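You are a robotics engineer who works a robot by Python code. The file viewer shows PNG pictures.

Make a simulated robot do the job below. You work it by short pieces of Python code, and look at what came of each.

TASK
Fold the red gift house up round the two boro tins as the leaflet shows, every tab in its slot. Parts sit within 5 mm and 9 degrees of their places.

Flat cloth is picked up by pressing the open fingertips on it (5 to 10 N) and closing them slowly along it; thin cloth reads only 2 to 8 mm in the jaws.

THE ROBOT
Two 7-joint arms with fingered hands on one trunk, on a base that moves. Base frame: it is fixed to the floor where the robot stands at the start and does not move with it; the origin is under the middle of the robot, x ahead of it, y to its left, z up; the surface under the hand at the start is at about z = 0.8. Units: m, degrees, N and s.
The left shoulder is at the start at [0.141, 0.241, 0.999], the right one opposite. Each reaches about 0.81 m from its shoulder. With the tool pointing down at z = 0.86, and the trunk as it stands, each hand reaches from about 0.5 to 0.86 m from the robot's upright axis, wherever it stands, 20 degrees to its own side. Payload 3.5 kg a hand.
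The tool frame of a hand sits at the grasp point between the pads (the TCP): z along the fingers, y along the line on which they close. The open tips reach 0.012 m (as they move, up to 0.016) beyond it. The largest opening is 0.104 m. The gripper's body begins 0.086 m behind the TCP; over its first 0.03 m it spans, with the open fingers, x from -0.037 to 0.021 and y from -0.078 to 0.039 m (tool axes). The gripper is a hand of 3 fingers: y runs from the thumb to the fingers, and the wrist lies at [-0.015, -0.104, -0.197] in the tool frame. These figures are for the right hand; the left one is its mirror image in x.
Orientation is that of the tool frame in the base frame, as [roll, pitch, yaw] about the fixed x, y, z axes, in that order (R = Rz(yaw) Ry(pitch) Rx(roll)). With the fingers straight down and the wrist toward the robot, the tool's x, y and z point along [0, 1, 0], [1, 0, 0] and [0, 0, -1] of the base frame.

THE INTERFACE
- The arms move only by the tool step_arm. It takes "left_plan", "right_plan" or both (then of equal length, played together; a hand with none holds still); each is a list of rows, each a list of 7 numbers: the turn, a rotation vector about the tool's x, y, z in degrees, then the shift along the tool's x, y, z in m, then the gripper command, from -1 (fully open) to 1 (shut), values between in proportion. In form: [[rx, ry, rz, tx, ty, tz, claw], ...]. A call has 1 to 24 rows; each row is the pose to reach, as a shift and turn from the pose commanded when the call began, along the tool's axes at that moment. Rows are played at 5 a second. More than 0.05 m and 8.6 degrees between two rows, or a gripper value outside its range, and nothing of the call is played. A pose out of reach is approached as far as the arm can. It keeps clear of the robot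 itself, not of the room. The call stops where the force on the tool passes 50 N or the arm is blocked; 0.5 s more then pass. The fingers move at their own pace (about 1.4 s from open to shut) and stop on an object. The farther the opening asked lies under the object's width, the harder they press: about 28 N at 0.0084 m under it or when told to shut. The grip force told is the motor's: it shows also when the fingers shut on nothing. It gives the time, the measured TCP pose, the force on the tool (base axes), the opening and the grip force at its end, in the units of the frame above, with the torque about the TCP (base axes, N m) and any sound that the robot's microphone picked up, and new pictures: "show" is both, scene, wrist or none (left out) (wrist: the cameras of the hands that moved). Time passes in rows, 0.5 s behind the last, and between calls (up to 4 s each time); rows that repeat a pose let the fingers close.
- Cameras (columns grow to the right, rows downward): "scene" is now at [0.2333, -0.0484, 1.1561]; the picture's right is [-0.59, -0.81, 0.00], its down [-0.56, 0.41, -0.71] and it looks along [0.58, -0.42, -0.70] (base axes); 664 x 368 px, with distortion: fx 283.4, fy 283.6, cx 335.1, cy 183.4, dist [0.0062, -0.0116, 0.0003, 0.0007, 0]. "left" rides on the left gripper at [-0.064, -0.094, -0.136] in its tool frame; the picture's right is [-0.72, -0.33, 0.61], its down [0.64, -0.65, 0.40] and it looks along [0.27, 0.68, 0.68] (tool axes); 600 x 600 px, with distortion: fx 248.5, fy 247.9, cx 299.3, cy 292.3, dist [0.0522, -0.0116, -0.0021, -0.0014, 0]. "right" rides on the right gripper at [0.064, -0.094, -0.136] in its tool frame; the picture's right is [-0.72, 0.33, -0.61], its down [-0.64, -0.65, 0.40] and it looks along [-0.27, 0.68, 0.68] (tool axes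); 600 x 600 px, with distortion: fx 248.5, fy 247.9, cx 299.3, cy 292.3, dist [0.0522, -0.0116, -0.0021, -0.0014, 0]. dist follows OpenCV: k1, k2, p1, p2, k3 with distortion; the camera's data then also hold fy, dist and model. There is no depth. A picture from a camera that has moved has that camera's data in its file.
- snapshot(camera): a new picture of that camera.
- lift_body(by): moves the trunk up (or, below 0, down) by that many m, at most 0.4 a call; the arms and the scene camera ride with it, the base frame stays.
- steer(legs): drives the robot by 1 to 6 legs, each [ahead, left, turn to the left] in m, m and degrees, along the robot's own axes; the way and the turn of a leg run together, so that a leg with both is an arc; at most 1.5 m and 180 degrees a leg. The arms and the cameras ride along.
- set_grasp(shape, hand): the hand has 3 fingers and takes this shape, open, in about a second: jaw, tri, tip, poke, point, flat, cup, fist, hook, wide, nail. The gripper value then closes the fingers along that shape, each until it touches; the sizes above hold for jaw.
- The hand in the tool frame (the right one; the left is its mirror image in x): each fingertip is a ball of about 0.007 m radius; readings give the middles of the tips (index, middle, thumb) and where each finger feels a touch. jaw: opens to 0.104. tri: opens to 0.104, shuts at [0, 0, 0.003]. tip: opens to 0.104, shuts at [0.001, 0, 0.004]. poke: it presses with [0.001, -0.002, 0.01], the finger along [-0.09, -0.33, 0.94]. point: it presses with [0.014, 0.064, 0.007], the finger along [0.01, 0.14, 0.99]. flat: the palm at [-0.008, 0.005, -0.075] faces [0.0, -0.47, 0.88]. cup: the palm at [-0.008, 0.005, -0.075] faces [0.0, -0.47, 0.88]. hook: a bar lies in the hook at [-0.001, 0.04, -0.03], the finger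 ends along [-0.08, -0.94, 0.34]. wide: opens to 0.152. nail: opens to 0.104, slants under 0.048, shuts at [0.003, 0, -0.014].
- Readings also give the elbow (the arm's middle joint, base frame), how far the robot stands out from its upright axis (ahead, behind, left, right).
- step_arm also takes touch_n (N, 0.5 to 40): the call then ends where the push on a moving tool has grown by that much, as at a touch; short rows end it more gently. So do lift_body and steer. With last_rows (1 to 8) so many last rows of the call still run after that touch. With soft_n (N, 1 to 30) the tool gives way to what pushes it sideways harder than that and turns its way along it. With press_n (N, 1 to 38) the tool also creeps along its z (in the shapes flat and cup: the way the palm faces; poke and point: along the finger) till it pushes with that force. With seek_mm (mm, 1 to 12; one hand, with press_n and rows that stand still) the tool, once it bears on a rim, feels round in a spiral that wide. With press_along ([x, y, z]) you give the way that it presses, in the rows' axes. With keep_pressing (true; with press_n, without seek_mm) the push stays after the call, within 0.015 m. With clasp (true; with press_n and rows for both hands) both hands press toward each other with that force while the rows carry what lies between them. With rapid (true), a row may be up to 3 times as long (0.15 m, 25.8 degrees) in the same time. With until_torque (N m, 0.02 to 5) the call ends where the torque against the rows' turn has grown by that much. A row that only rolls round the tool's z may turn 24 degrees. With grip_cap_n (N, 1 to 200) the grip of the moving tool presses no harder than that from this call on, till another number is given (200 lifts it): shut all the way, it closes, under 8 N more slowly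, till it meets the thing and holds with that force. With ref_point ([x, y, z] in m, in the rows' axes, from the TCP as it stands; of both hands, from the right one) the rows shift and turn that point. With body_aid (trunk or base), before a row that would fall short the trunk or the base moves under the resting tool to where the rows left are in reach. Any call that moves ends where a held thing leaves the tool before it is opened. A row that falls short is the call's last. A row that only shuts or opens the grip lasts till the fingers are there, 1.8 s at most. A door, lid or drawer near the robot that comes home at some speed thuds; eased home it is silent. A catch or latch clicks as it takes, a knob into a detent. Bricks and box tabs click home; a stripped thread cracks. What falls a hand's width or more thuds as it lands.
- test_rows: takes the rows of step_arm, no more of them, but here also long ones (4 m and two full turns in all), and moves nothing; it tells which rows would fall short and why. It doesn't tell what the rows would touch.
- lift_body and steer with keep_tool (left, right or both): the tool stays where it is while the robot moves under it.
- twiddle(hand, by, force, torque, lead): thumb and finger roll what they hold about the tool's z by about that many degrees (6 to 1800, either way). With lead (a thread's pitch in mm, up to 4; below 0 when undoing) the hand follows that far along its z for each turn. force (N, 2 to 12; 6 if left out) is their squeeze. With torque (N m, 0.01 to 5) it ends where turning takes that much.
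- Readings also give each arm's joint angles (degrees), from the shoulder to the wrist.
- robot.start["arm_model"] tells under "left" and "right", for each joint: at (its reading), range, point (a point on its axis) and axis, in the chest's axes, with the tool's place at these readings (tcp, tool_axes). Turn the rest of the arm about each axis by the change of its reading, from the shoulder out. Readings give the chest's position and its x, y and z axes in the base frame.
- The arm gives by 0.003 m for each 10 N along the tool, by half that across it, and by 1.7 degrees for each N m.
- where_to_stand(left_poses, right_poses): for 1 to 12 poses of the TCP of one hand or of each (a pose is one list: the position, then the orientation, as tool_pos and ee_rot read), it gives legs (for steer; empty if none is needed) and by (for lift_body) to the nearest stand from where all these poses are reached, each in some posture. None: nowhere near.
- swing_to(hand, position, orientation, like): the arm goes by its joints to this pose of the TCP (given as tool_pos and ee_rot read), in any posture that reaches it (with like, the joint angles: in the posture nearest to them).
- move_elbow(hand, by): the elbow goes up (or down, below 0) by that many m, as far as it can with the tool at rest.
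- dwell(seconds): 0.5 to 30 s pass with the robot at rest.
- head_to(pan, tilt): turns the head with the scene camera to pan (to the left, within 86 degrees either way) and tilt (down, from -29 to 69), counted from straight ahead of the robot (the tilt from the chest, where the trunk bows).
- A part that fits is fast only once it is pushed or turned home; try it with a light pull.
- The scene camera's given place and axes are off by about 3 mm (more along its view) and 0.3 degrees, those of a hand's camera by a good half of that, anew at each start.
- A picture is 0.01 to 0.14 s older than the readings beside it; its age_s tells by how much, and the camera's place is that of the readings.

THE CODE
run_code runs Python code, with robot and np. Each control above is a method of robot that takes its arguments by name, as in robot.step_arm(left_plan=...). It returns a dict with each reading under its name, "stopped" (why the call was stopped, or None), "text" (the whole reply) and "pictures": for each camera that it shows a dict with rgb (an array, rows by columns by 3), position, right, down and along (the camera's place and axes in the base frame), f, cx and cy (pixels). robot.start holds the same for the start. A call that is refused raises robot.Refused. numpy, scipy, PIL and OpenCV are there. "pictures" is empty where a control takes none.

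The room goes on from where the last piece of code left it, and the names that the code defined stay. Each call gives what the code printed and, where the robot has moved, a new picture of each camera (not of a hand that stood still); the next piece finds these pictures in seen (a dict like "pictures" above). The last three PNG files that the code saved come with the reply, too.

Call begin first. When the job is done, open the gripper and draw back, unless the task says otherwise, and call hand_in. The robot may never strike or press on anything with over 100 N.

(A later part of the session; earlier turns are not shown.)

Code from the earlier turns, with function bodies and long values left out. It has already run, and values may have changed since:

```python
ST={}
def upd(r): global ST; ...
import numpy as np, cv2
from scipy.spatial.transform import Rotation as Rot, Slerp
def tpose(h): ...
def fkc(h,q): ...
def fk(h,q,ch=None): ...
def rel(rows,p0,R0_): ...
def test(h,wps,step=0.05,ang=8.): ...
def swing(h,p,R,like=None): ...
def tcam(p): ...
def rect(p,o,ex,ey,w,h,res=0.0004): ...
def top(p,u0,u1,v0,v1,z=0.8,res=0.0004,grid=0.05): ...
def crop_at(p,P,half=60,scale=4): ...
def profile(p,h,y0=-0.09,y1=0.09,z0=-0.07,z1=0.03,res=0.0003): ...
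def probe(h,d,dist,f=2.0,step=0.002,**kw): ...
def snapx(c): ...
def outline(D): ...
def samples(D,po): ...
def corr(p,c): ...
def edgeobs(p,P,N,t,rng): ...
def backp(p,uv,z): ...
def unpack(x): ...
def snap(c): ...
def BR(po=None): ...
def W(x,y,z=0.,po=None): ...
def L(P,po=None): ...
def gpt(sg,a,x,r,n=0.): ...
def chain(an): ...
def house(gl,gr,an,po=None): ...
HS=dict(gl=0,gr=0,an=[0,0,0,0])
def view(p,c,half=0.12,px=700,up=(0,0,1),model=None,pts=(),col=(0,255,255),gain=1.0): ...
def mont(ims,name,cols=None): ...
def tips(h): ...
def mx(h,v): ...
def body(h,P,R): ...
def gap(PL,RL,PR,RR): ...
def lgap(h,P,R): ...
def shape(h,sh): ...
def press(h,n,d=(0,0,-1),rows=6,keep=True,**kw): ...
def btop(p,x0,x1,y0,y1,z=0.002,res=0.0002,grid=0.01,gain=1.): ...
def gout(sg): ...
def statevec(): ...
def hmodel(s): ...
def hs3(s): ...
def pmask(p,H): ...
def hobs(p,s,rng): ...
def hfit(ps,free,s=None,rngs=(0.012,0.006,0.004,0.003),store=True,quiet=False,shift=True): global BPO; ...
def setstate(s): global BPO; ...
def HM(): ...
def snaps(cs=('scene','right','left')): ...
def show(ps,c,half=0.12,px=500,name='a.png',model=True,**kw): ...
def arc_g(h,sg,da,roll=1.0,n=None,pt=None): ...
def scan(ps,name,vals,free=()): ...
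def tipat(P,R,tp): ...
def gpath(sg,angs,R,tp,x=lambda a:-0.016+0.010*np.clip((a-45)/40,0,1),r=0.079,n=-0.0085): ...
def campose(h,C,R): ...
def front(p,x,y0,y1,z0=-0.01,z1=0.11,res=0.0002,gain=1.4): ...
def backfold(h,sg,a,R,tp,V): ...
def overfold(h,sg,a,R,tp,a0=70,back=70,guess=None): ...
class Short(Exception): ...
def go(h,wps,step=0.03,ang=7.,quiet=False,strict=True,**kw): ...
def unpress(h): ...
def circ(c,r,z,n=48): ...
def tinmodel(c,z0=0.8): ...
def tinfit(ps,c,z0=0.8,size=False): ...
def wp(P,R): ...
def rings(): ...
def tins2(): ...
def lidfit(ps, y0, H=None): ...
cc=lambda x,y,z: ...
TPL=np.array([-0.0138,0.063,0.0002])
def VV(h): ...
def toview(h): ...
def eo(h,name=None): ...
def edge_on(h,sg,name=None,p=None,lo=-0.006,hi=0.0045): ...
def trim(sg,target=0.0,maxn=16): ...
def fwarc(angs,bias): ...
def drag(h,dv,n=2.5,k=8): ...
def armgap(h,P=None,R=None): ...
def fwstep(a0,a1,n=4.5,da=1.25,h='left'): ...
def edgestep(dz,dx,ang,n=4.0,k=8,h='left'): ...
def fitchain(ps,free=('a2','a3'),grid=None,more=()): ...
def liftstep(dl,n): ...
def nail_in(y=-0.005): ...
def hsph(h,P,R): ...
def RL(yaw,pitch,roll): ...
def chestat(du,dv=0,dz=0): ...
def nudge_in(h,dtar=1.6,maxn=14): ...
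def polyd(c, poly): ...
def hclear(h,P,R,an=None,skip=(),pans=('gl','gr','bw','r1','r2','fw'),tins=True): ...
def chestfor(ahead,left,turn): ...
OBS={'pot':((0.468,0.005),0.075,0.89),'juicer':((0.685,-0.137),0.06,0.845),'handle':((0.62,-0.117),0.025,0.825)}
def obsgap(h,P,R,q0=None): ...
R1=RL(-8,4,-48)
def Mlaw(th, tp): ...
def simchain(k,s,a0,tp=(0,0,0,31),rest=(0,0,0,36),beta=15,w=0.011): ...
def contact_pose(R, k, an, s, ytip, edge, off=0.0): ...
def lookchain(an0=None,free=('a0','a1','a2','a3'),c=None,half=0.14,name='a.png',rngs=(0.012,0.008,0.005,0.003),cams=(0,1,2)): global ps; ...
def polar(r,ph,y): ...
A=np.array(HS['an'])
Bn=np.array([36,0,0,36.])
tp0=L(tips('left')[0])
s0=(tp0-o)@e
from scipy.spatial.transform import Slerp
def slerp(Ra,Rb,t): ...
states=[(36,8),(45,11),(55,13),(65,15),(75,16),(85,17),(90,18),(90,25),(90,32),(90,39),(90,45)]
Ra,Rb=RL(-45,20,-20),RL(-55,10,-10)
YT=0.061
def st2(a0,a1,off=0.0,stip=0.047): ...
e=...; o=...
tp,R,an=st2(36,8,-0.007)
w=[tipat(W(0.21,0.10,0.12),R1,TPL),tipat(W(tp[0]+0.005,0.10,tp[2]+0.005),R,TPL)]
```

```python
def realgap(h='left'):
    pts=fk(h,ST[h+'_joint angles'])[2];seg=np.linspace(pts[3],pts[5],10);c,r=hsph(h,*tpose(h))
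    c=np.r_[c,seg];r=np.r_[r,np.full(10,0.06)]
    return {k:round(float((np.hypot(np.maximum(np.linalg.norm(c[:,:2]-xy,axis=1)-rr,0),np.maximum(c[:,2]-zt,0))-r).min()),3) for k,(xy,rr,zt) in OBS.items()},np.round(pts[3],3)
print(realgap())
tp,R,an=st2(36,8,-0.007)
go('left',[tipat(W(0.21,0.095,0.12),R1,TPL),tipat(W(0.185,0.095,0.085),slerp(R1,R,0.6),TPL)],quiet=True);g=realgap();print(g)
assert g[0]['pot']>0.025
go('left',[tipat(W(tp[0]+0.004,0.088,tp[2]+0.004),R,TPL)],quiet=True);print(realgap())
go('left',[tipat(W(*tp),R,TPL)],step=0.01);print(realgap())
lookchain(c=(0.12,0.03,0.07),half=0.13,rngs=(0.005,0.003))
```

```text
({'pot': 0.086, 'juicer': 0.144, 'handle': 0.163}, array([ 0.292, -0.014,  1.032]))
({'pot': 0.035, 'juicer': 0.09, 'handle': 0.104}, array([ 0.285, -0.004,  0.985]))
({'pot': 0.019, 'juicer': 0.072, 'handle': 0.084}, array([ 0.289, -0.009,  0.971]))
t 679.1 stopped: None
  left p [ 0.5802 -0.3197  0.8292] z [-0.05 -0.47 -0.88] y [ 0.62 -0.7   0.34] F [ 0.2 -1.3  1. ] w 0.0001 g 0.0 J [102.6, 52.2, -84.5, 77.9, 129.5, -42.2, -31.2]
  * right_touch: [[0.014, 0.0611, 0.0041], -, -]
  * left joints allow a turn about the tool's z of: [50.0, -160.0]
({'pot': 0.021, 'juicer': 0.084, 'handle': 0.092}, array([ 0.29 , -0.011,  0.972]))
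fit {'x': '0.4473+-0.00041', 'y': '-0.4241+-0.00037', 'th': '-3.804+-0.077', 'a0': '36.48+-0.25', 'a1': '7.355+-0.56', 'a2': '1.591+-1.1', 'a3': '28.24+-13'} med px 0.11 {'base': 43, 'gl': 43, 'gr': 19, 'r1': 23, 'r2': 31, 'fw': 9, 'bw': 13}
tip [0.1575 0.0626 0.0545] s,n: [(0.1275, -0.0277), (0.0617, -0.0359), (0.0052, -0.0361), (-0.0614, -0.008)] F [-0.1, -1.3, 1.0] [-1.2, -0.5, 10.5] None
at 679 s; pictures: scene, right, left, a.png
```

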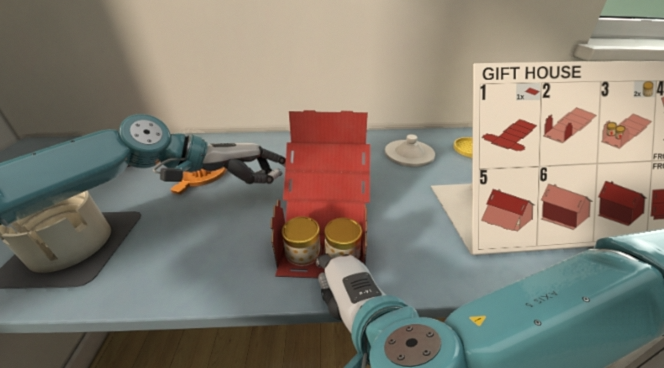

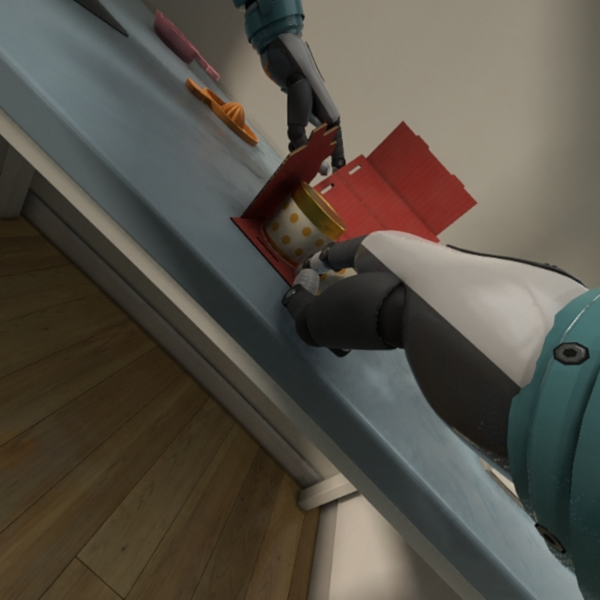

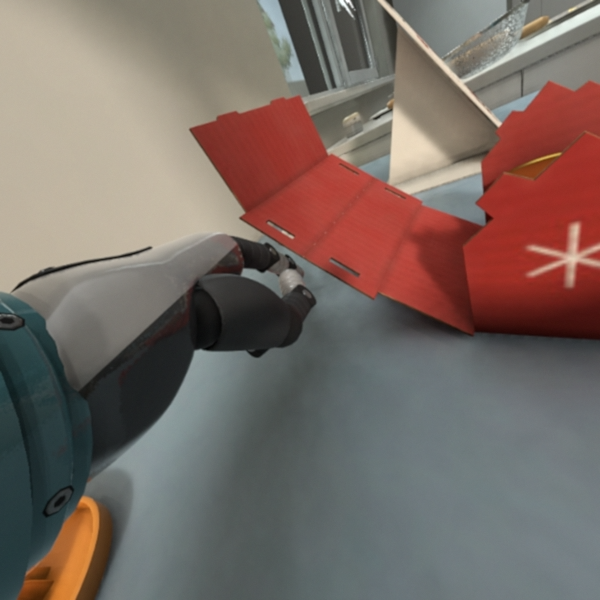

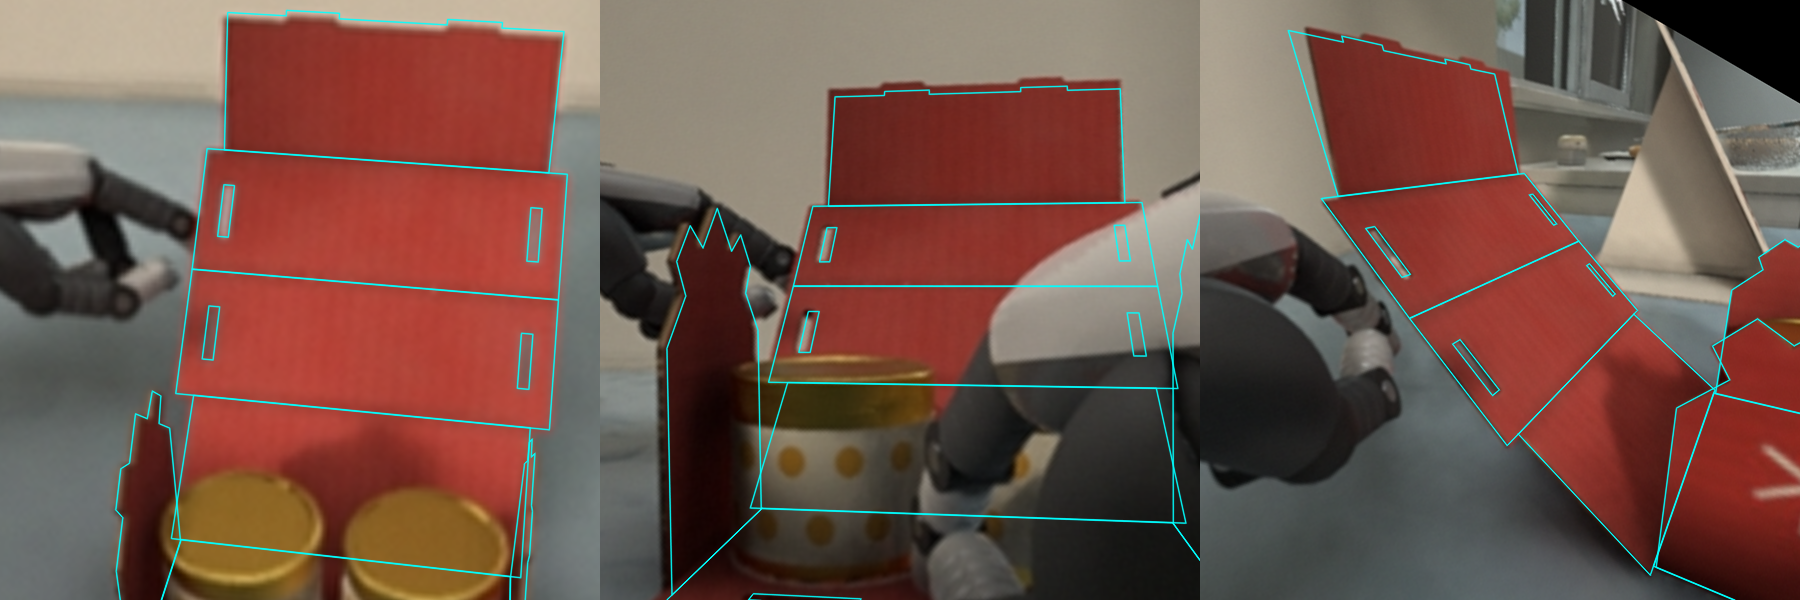

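```python
HS['an'][3]=38.
w=[]
for s in states[:6]:
    tp,R,an=st2(*s);w.append(tipat(W(*tp),R,TPL))
go('left',w,step=0.012);print(realgap())
lookchain([85,17,3,38],c=(0.02,0,0.08),half=0.11)
```

```text
t 682.5 stopped: None
  left p [ 0.4714 -0.3104  0.8866] z [-0.05 -0.43 -0.9 ] y [ 0.6  -0.73  0.32] F [-0.4  0.2  0.8] w 0.0001 g 0.0 J [113.3, 68.9, -88.4, 109.0, 117.6, -40.3, -9.2]
  * left_touch: [[-0.0183, 0.0524, -0.0253], -, -]
  * right_touch: [[0.0148, 0.0612, 0.0038], -, -]
  * left joints allow a turn about the tool's z of: [160.0, -200.0]
({'pot': 0.082, 'juicer': 0.198, 'handle': 0.197}, array([0.228, 0.05 , 1.005]))
fit {'x': '0.4473+-0.00049', 'y': '-0.4242+-0.00038', 'th': '-3.588+-0.089', 'a0': '83.27+-0.33', 'a1': '14.66+-1', 'a2': '0.4529+-1.6', 'a3': '38.42+-1.1'} med px 0.14 {'base': 72, 'gl': 42, 'gr': 29, 'bw': 21, 'r1': 26, 'r2': 19, 'fw': 51}
tip [0.0483 0.064  0.1104] s,n: [(0.1098, 0.0031), (0.0474, -0.0092), (-0.0082, -0.0091), (-0.0556, 0.0324)] F [-0.3, 0.3, 0.8] [-1.3, -0.3, 10.2] [[-0.0183, 0.0524, -0.0253], None, None]
at 683 s; pictures: scene, left, a.png
```

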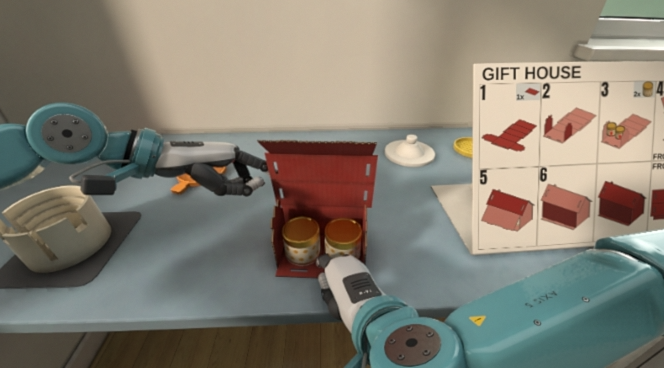

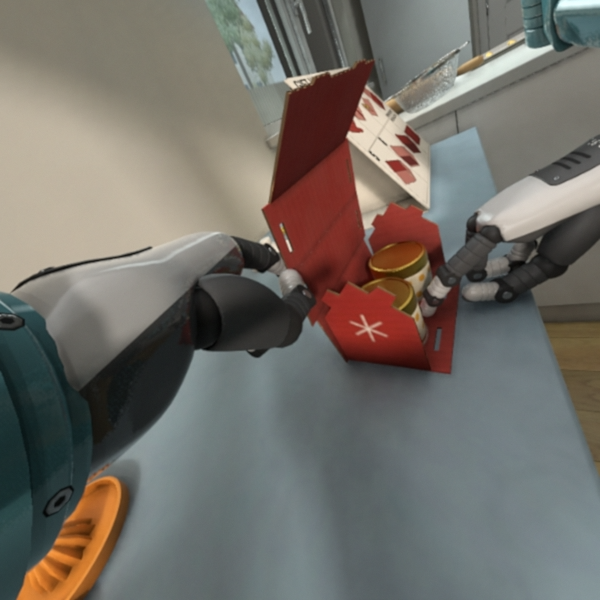

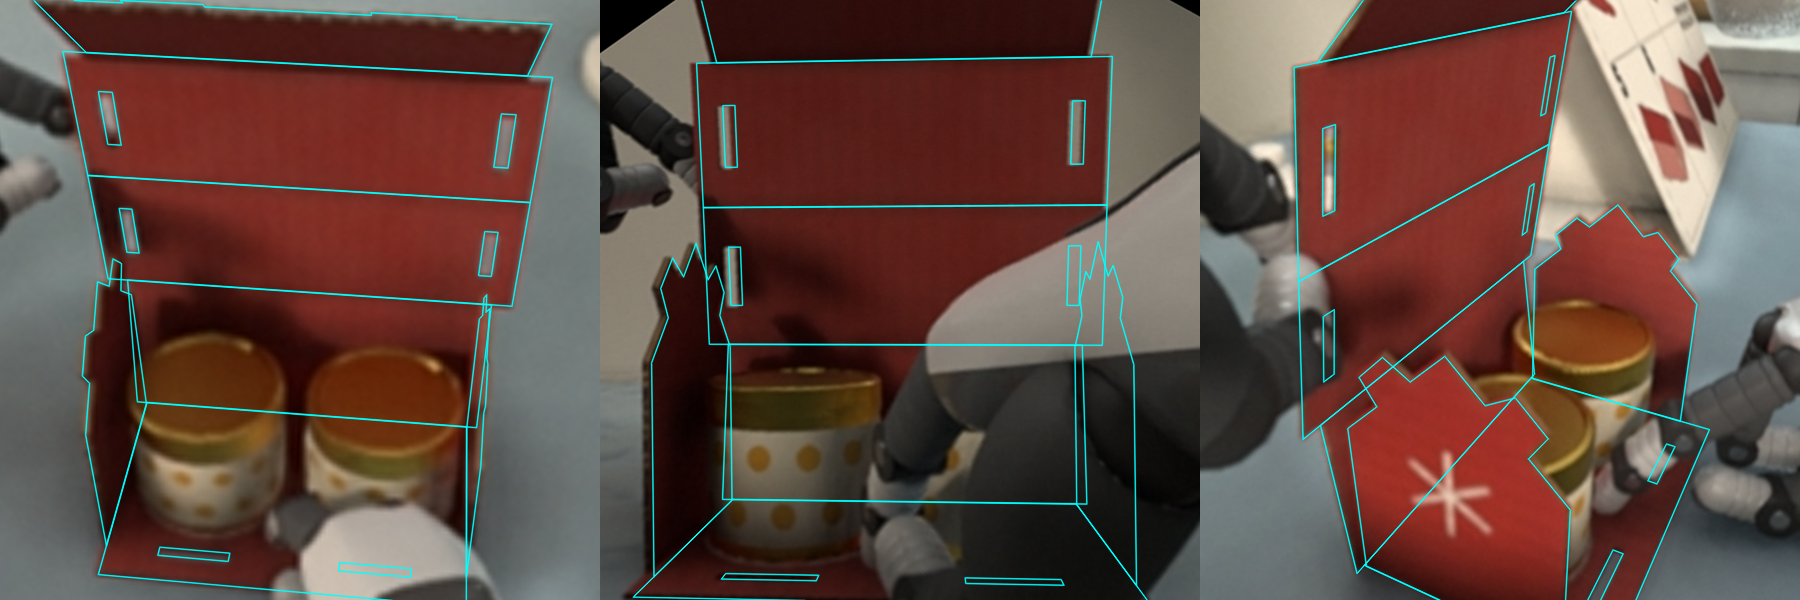

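```python
YT=0.058
w=[]
for s in [(88,17),(90.5,19),(90.5,25),(90.5,30)]:
    tp,R,an=st2(*s);w.append(tipat(W(*tp),R,TPL))
go('left',w,step=0.004);print(realgap())
lookchain([90,29,1,38],c=(0.02,0,0.08),half=0.10,rngs=(0.008,0.005,0.003))
```

```text
t 684.3 stopped: None
  left p [ 0.45   -0.3097  0.8899] z [-0.05 -0.32 -0.95] y [ 0.55 -0.8   0.24] F [1.6 0.3 1.2] w 0.096 g 0.0 J [118.9, 68.7, -90.9, 113.0, 112.5, -45.4, -4.8]
  * left_touch: [[-0.0172, 0.0597, 0.0014], -, -]
  * right_touch: [[0.0142, 0.0613, 0.004], -, -]
  * left joints allow a turn about the tool's z of: [160.0, -200.0]
({'pot': 0.105, 'juicer': 0.218, 'handle': 0.222}, array([0.227, 0.049, 1.019]))
fit {'x': '0.4473+-0.00063', 'y': '-0.4234+-0.00041', 'th': '-3.611+-0.11', 'a0': '90.79+-0.56', 'a1': '22.86+-1.5', 'a2': '6.186+-1.9', 'a3': '34.16+-1'} med px 0.13 {'base': 73, 'gl': 48, 'gr': 25, 'bw': 19, 'r1': 23, 'r2': 46, 'fw': 33}
tip [0.0233 0.0587 0.109 ] s,n: [(0.1082, 0.0137), (0.0482, -0.0054), (-0.0079, -0.0046), (-0.055, 0.0318)] F [1.6, -0.1, 1.2] [-1.0, 0.5, 11.3] [[-0.0172, 0.0597, 0.0014], None, None]
at 684 s; pictures: scene, left, a.png
```

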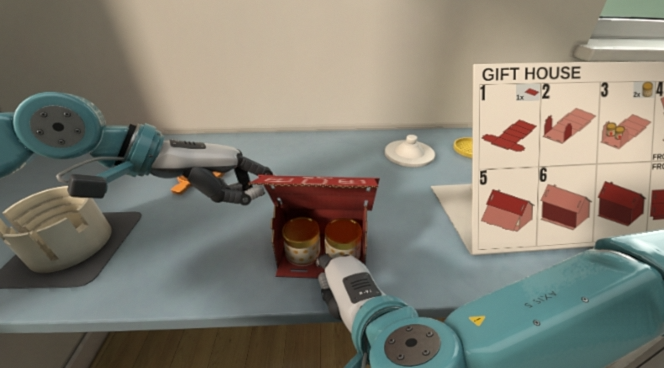

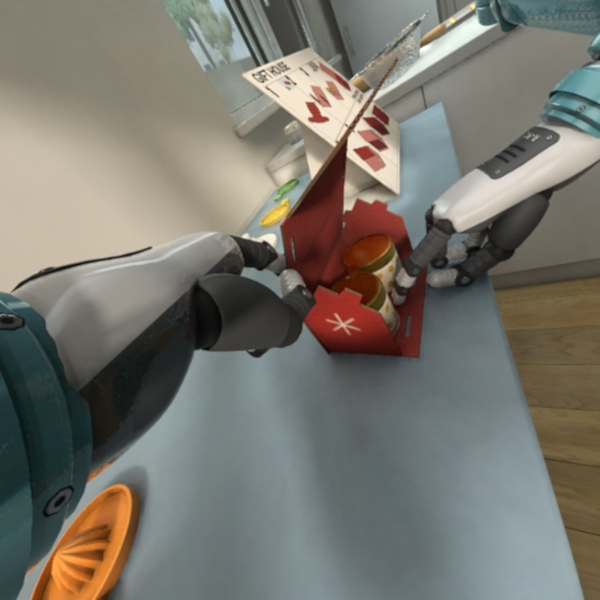

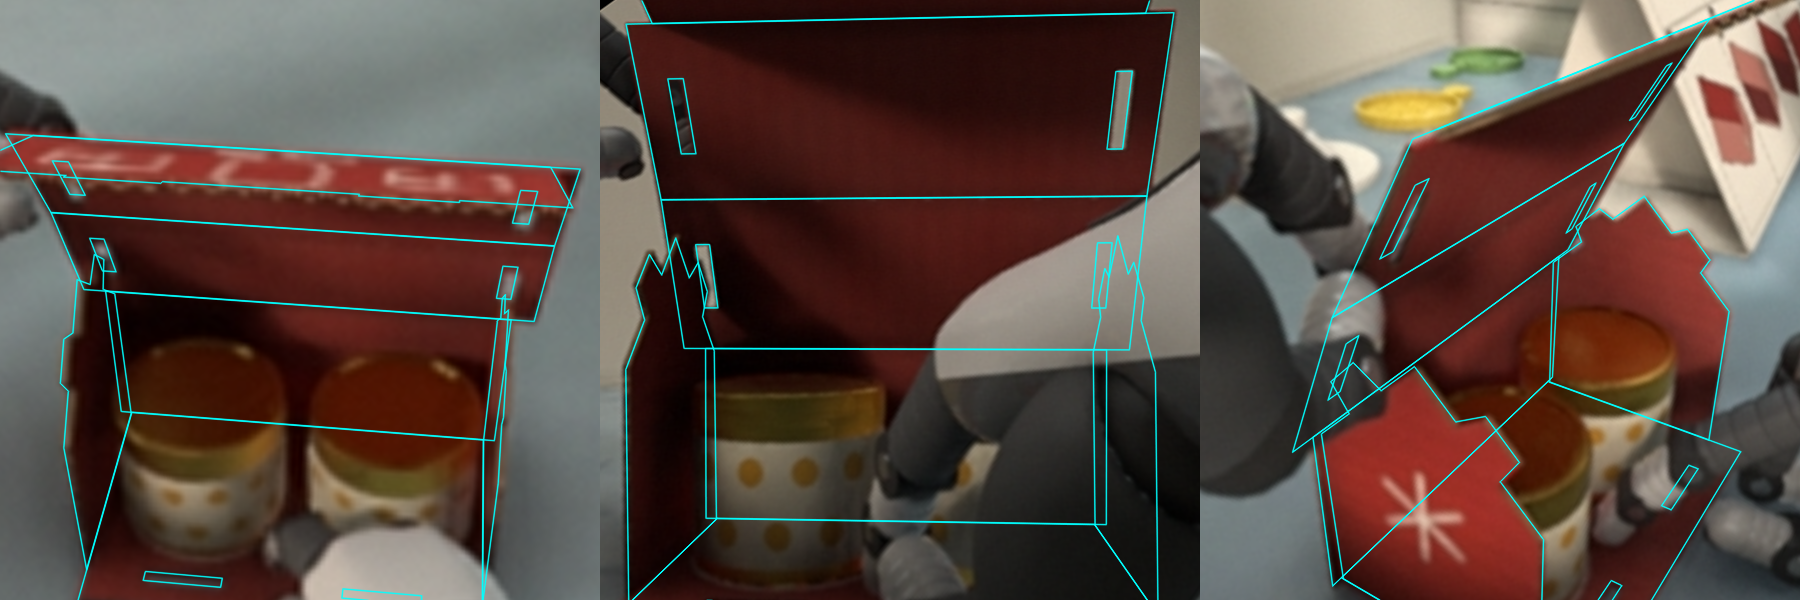

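```python
def sounds(r):
    return [l for l in r['text'].split('\n') if any(k in l.lower() for k in('sound','click','heard','microphone','thud','crack'))]
def fmean(h='left'):
    r=upd(robot.dwell(seconds=0.5));return np.array(r[h+'_contact_force']),sounds(r)
print(fmean())
for a1 in(34,38,42):
    tp,R,an=st2(90.5,a1);r=go('left',[tipat(W(*tp),R,TPL)],step=0.002,quiet=True)
    F,s=fmean();print(a1,np.round(L(tips('left')[0]),4),F,sounds(r),s)
    if np.linalg.norm(F)>6: break
lookchain([90,a1-3,1,38],c=(0.02,0,0.08),half=0.10,rngs=(0.008,0.005,0.003))
```

```text
(array([ 1.8, -0.1,  1. ]), [])
34 [0.0164 0.0571 0.1069] [ 1.7 -1.4 -0.4] [] []
38 [0.0149 0.0584 0.1046] [ 1.5 -0.1  1.1] [] []
42 [0.0132 0.0578 0.1037] [2.6 0.4 0.4] [] []
fit {'x': '0.4484+-0.00061', 'y': '-0.4243+-0.00045', 'th': '-3.689+-0.086', 'a0': '89.75+-0.61', 'a1': '38.52+-1.4', 'a2': '-0.9811+-1.7', 'a3': '36.07+-1'} med px 0.16 {'base': 71, 'gl': 45, 'gr': 23, 'bw': 18, 'r2': 44, 'fw': 60}
tip [0.0119 0.0587 0.1037] s,n: [(0.1026, 0.027), (0.0488, -0.0043), (-0.0066, -0.0044), (-0.0528, 0.033)] F [2.6, 0.4, 0.4] [-1.8, -0.2, 10.2] [[-0.0155, 0.0608, 0.003], None, [-0.0232, 0.0371, -0.0219]]
at 689 s; pictures: scene, right, left, a.png
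```

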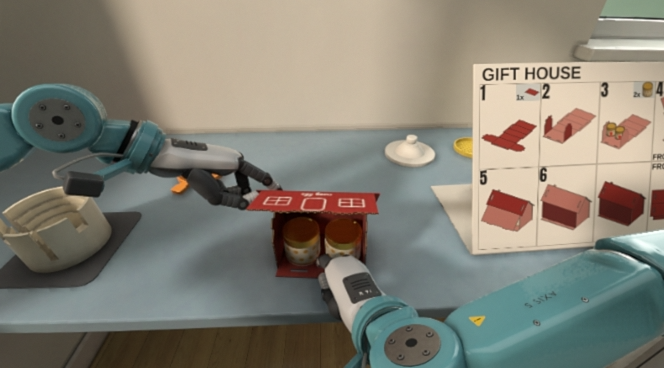

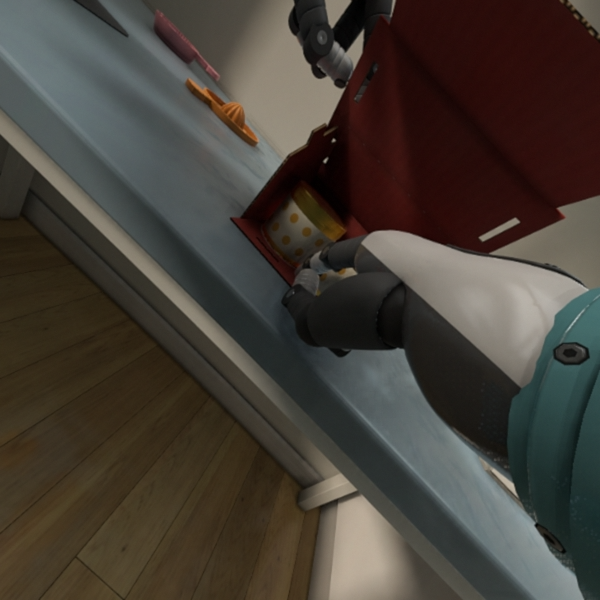

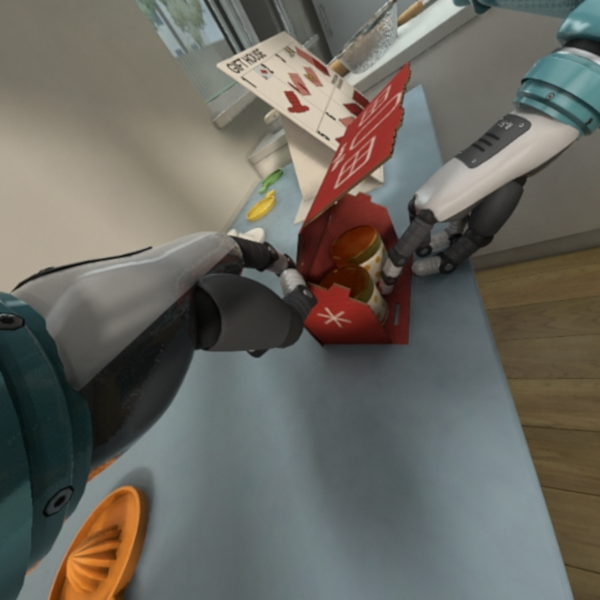

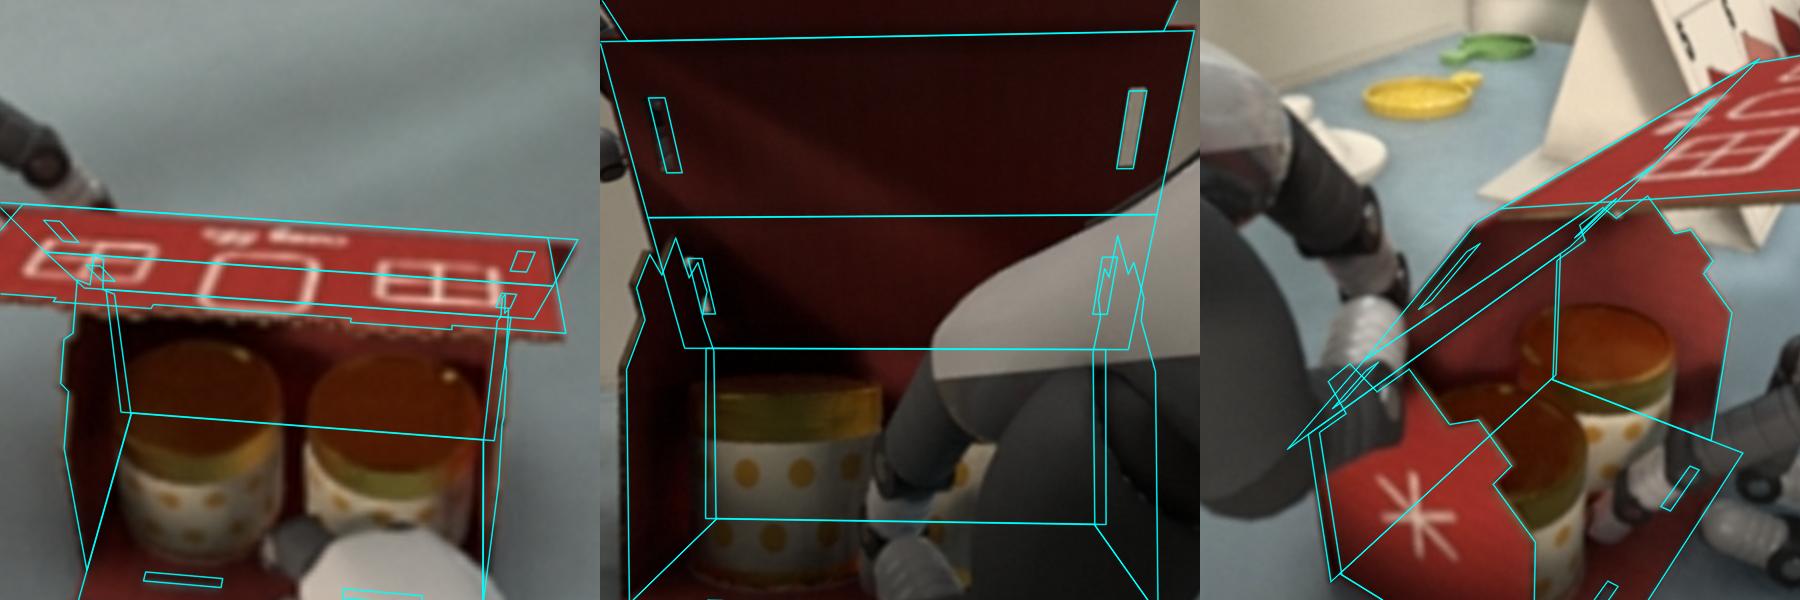

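```python
YT=0.060
for a1 in(45,48,50,52,54):
    tp,R,an=st2(90.5,a1);r=go('left',[tipat(W(*tp),R,TPL)],step=0.001,quiet=True)
    F,s=fmean();print(a1,np.round(L(tips('left')[0]),4),F,ST['right_contact_force'],sounds(r),s,ST.get('left_touch'))
    if np.linalg.norm(F)>7 or sounds(r): break
lookchain([90,44,0,37],c=(0.02,0,0.08),half=0.10,rngs=(0.008,0.005,0.003))
print(r['text'])
```

```text
45 [0.0108 0.0597 0.1025] [ 1.7 -0.2  1.4] [-1.0, -0.6, 10.7] [] [] [[-0.0157, 0.0604, 0.0031], None, [-0.0236, 0.0377, -0.0223]]
48 [0.0055 0.0612 0.0995] [2.  0.6 3.9] [-1.5, 1.0, 9.8] [] [] [[-0.0168, 0.0594, 0.0039], None, None]
50 [0.0077 0.0613 0.0992] [2.2 0.9 5. ] [-0.8, 0.3, 11.2] [] [] [[-0.0154, 0.0597, 0.0045], None, None]
52 [0.0069 0.0603 0.0996] [ 3.1 -0.3  5.3] [-1.5, -0.7, 11.2] [] [] [[-0.0163, 0.0615, 0.002], None, None]
54 [0.0075 0.0592 0.0986] [4.3 0.4 7.7] [-1.2, -0.2, 11.2] [] [] [[-0.0158, 0.0613, 0.0033], None, None]
fit {'x': '0.4462+-0.0005', 'y': '-0.4221+-0.00044', 'th': '-1.837+-0.076', 'a0': '87.69+-0.2', 'a1': '48.86+-0.4', 'a2': '-0.4198+-0.49', 'a3': '35.43+-0.46'} med px 0.19 {'base': 73, 'gl': 38, 'gr': 20, 'r2': 49, 'fw': 79, 'bw': 21, 'r1': 17}
tip [0.0118 0.0568 0.0986] s,n: [(0.0965, 0.0306), (0.0459, -0.0061), (-0.0095, -0.0061), (-0.0565, 0.0327)] F [4.3, 0.4, 7.7] [-1.2, -0.2, 11.2] [[-0.0158, 0.0613, 0.0033], None, None]
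time: 696.1
left_tool_pos: [0.3449, -0.4078, 0.885]
left_ee_rot: [169.3, 9.5, 14.9]
left_contact_force: [4.2, -0.4, 6.5]
left_wrist_torque: [-0.43, 0.07, 0.31]
left_gripper_width: 0.096
left_grip_force: 0.1
left_shape: point
left_fingertips: [[-0.0133, 0.0633, -0.001], [0.0105, -0.0073, -0.0583], [-0.0179, 0.0309, -0.0273]]
left_touch: [[-0.0162, 0.0613, 0.0033], -, -]
left_joint angles: [119.8, 68.5, -90.6, 114.9, 109.7, -49.3, -4.5]
left_elbow: [0.234, -0.012, 1.0187]
right_tool_pos: [0.2398, -0.5277, 0.7843]
right_ee_rot: [159.6, -0.4, 89.6]
right_contact_force: [-1.4, 0.0, 10.9]
right_still pressing with: 10
right_wrist_torque: [0.11, -0.6, 0.03]
right_gripper_width: 0.0
right_grip_force: 0.0
right_shape: point
right_fingertips: [[0.0133, 0.063, 0.0], [-0.0098, -0.007, -0.057], [0.0181, 0.0308, -0.0267]]
right_touch: [[0.0143, 0.0614, 0.0038], -, -]
right_joint angles: [109.3, 16.4, -104.1, 131.3, 22.4, -86.2, 100.4]
right_elbow: [0.0531, -0.8167, 0.985]
left joints allow a turn about the tool's z of: [170.0, -190.0]
trunk travel left (down, up): [-0.098, 0.656]
robot x, y, heading: [-0.229, -0.3673, -23.9]
stands out: [0.584, 0.24, 0.576, 0.368]
chest position: [-0.115, -0.4159, 1.0046]
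chest axes: [[0.8597, -0.3801, -0.3412], [0.4044, 0.9146, 0.0001], [0.312, -0.138, 0.94]]
head pan, tilt: [7.9, 36.0]
at 697 s; pictures: scene, right, left, a.png
```

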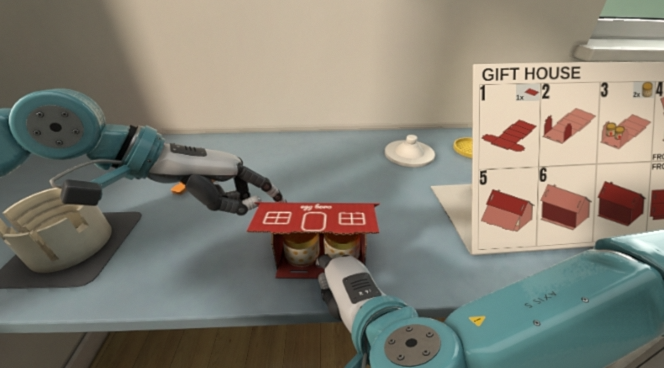

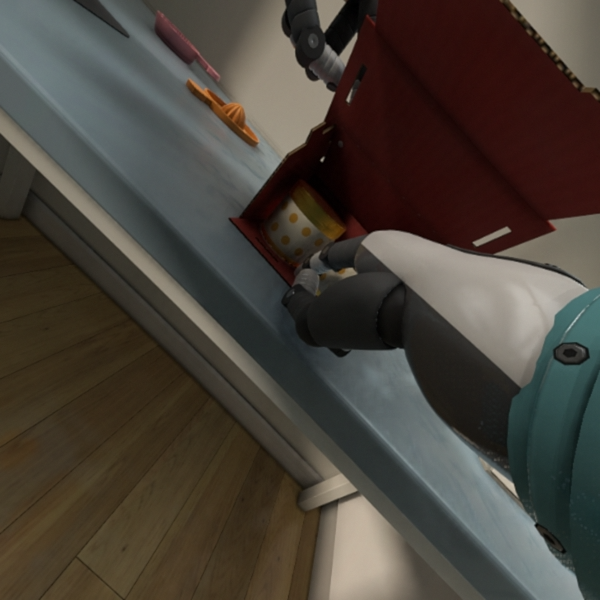

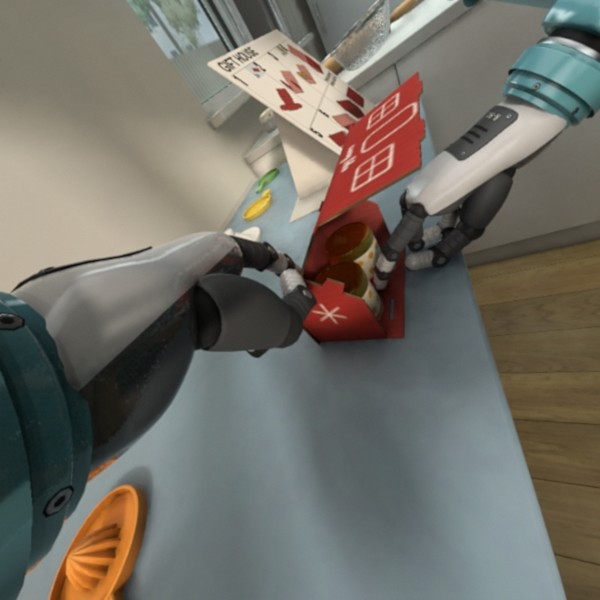

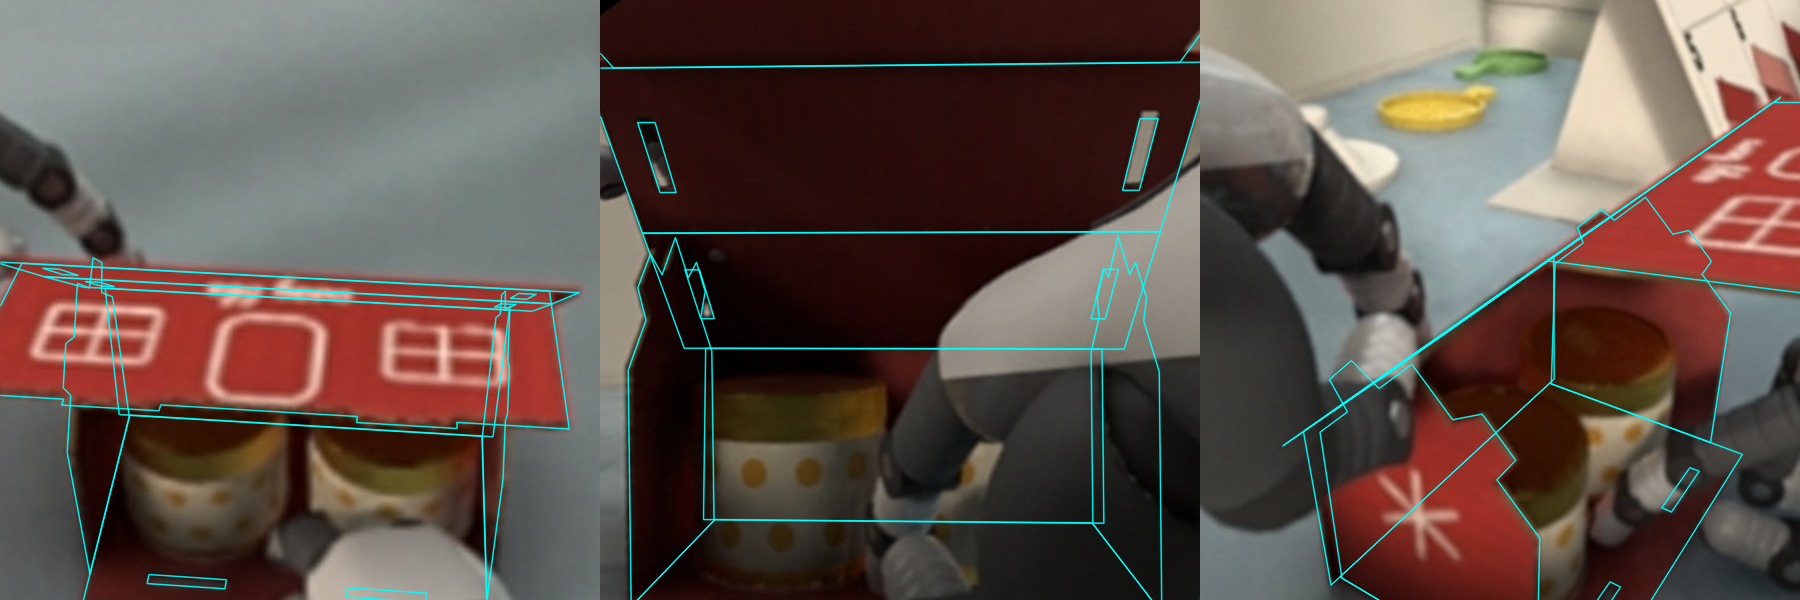

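```python
P,R=tpose('left');e=BR()@np.array([-0.707,0,0.707]);n=BR()@np.array([-0.707,0,-0.707])
for i in range(3):
    P,R=tpose('left')
    r=upd(robot.step_arm(left_plan=rel([(P+e*0.0008*k,R,-1.0) for k in(1,2)],P,R)))
    F,s=fmean();print(i,np.round(L(tips('left')[0]),4),F,ST['right_contact_force'],sounds(r),s,r['stopped'])
    if sounds(r) or s or np.linalg.norm(F)>12: break
lookchain([89,46,0,36],c=(0.02,0,0.08),half=0.10,rngs=(0.008,0.005,0.003))
print([k for k in r.keys()])
```

```text
0 [0.0088 0.0567 0.0974] [ 6.  -2.6  8. ] [-1.8, 1.3, 10.6] [] [] None
1 [0.0094 0.0589 0.0979] [ 4.9 -1.8  7.1] [-1.2, 1.1, 10.6] [] [] None
2 [0.0066 0.0588 0.0996] [ 5.2 -0.9  3.4] [-1.8, 1.2, 10.7] [] [] None
fit {'x': '0.4457+-0.00043', 'y': '-0.4211+-0.00038', 'th': '0.5337+-0.077', 'a0': '89.9+-0.23', 'a1': '44.14+-0.51', 'a2': '2.495+-0.58', 'a3': '35.4+-0.57'} med px 0.13 {'base': 73, 'gl': 35, 'gr': 21, 'r2': 41, 'fw': 81, 'bw': 11, 'r1': 7}
tip [0.0095 0.0574 0.0996] s,n: [(0.0986, 0.0292), (0.0468, -0.0047), (-0.0089, -0.0043), (-0.055, 0.0338)] F [5.2, -0.9, 3.4] [-1.8, 1.2, 10.7] [[-0.0158, 0.0585, 0.0029], None, None]
['stopped', 'text', 'time', 'left_tool_pos', 'left_ee_rot', 'left_contact_force', 'left_wrist_torque', 'left_gripper_width', 'left_grip_force', 'left_shape', 'left_fingertips', 'left_touch', 'left_joint angles', 'left_elbow', 'right_tool_pos', 'right_ee_rot', 'right_contact_force', 'right_still pressing with', 'right_wrist_torque', 'right_gripper_width', 'right_grip_force', 'right_shape', 'right_fingertips', 'right_touch', 'right_joint angles', 'right_elbow', "left joints allow a turn about the tool's z of", 'trunk travel left (down, up)', 'robot x, y, heading', 'stands out', 'chest position', 'chest axes', 'head pan, tilt', 'pictures']
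at 701 s; pictures: scene, right, left, a.png
```

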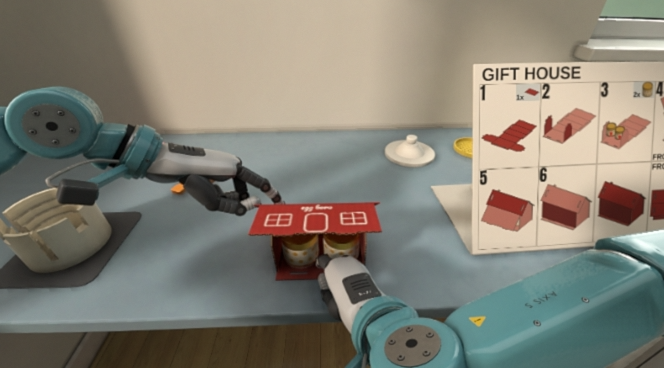

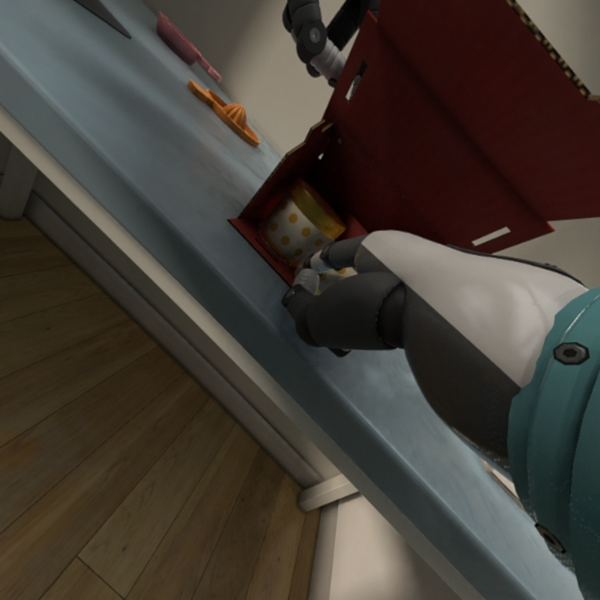

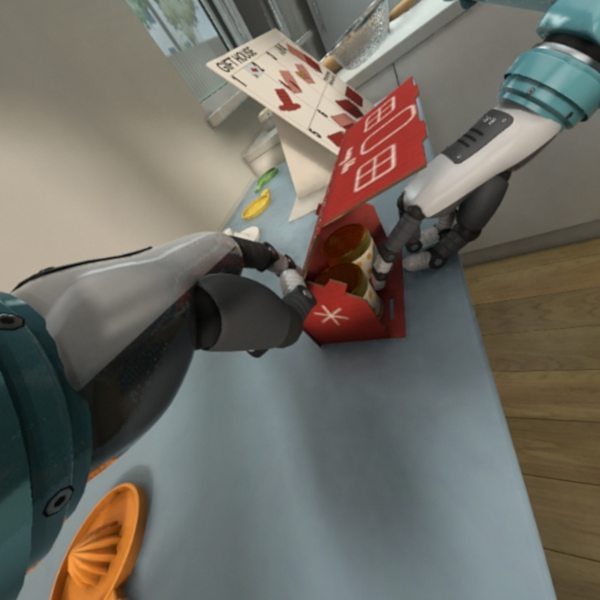

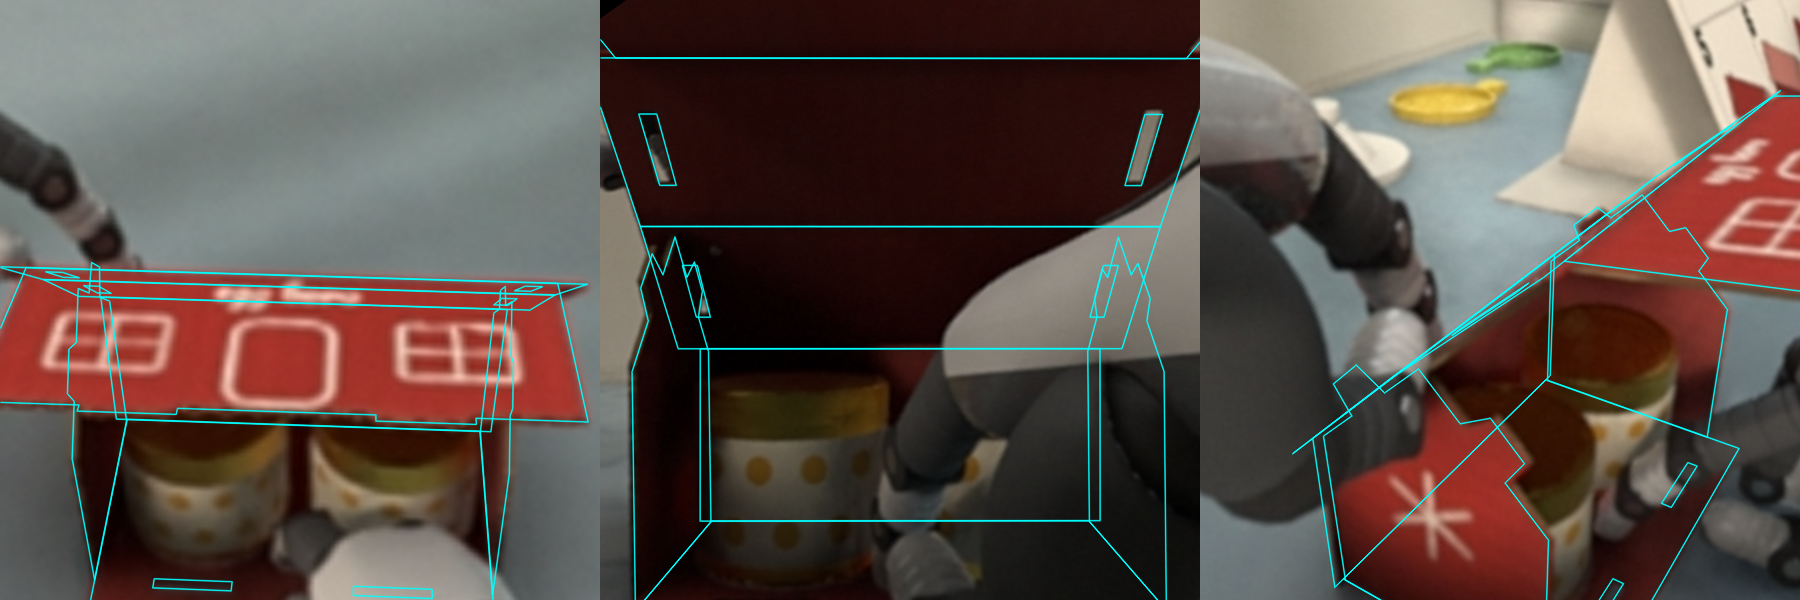

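```python
n=BR()@np.array([0.707,0,0.707])
for i in range(3):
    P,R=tpose('left')
    r=upd(robot.step_arm(left_plan=rel([(P+n*0.0012*k,R,-1.0) for k in(1,2,3)],P,R)))
    F,s=fmean();print(i,np.round(L(tips('left')[0]),4),F,ST['right_contact_force'],sounds(r),s,ST.get('left_touch'))
lookchain([89,42,0,36],c=(0.02,0,0.08),half=0.10,rngs=(0.012,0.008,0.005,0.003))
```

```text
0 [0.0103 0.0578 0.0982] [ 3.5 -0.4  2.9] [-3.2, 1.4, 10.5] [] [] [[-0.0155, 0.0592, 0.0048], None, None]
1 [0.0126 0.0576 0.0993] [-0.1  0.8  0.3] [-3.8, 0.9, 10.3] [] [] [[-0.0168, 0.0602, 0.0034], None, None]
2 [0.0154 0.0566 0.1038] [-0.6  0.5 -0.4] [-1.6, 0.5, 11.8] [] [] [[-0.017, 0.0598, 0.0043], None, None]
fit {'x': '0.445+-0.00052', 'y': '-0.4213+-0.00031', 'th': '0.5459+-0.076', 'a0': '89.97+-0.52', 'a1': '35.21+-1.2', 'a2': '8.527+-0.89', 'a3': '32.13+-0.44'} med px 0.15 {'base': 71, 'gl': 40, 'gr': 26, 'r2': 43, 'fw': 73, 'bw': 9, 'r1': 13}
tip [0.016  0.0568 0.1038] s,n: [(0.1028, 0.0226), (0.0466, -0.0053), (-0.0096, -0.0039), (-0.0572, 0.0313)] F [-0.6, 0.5, -0.4] [-1.6, 0.5, 11.8] [[-0.017, 0.0598, 0.0043], None, None]
at 705 s; pictures: scene, right, left, a.png
```

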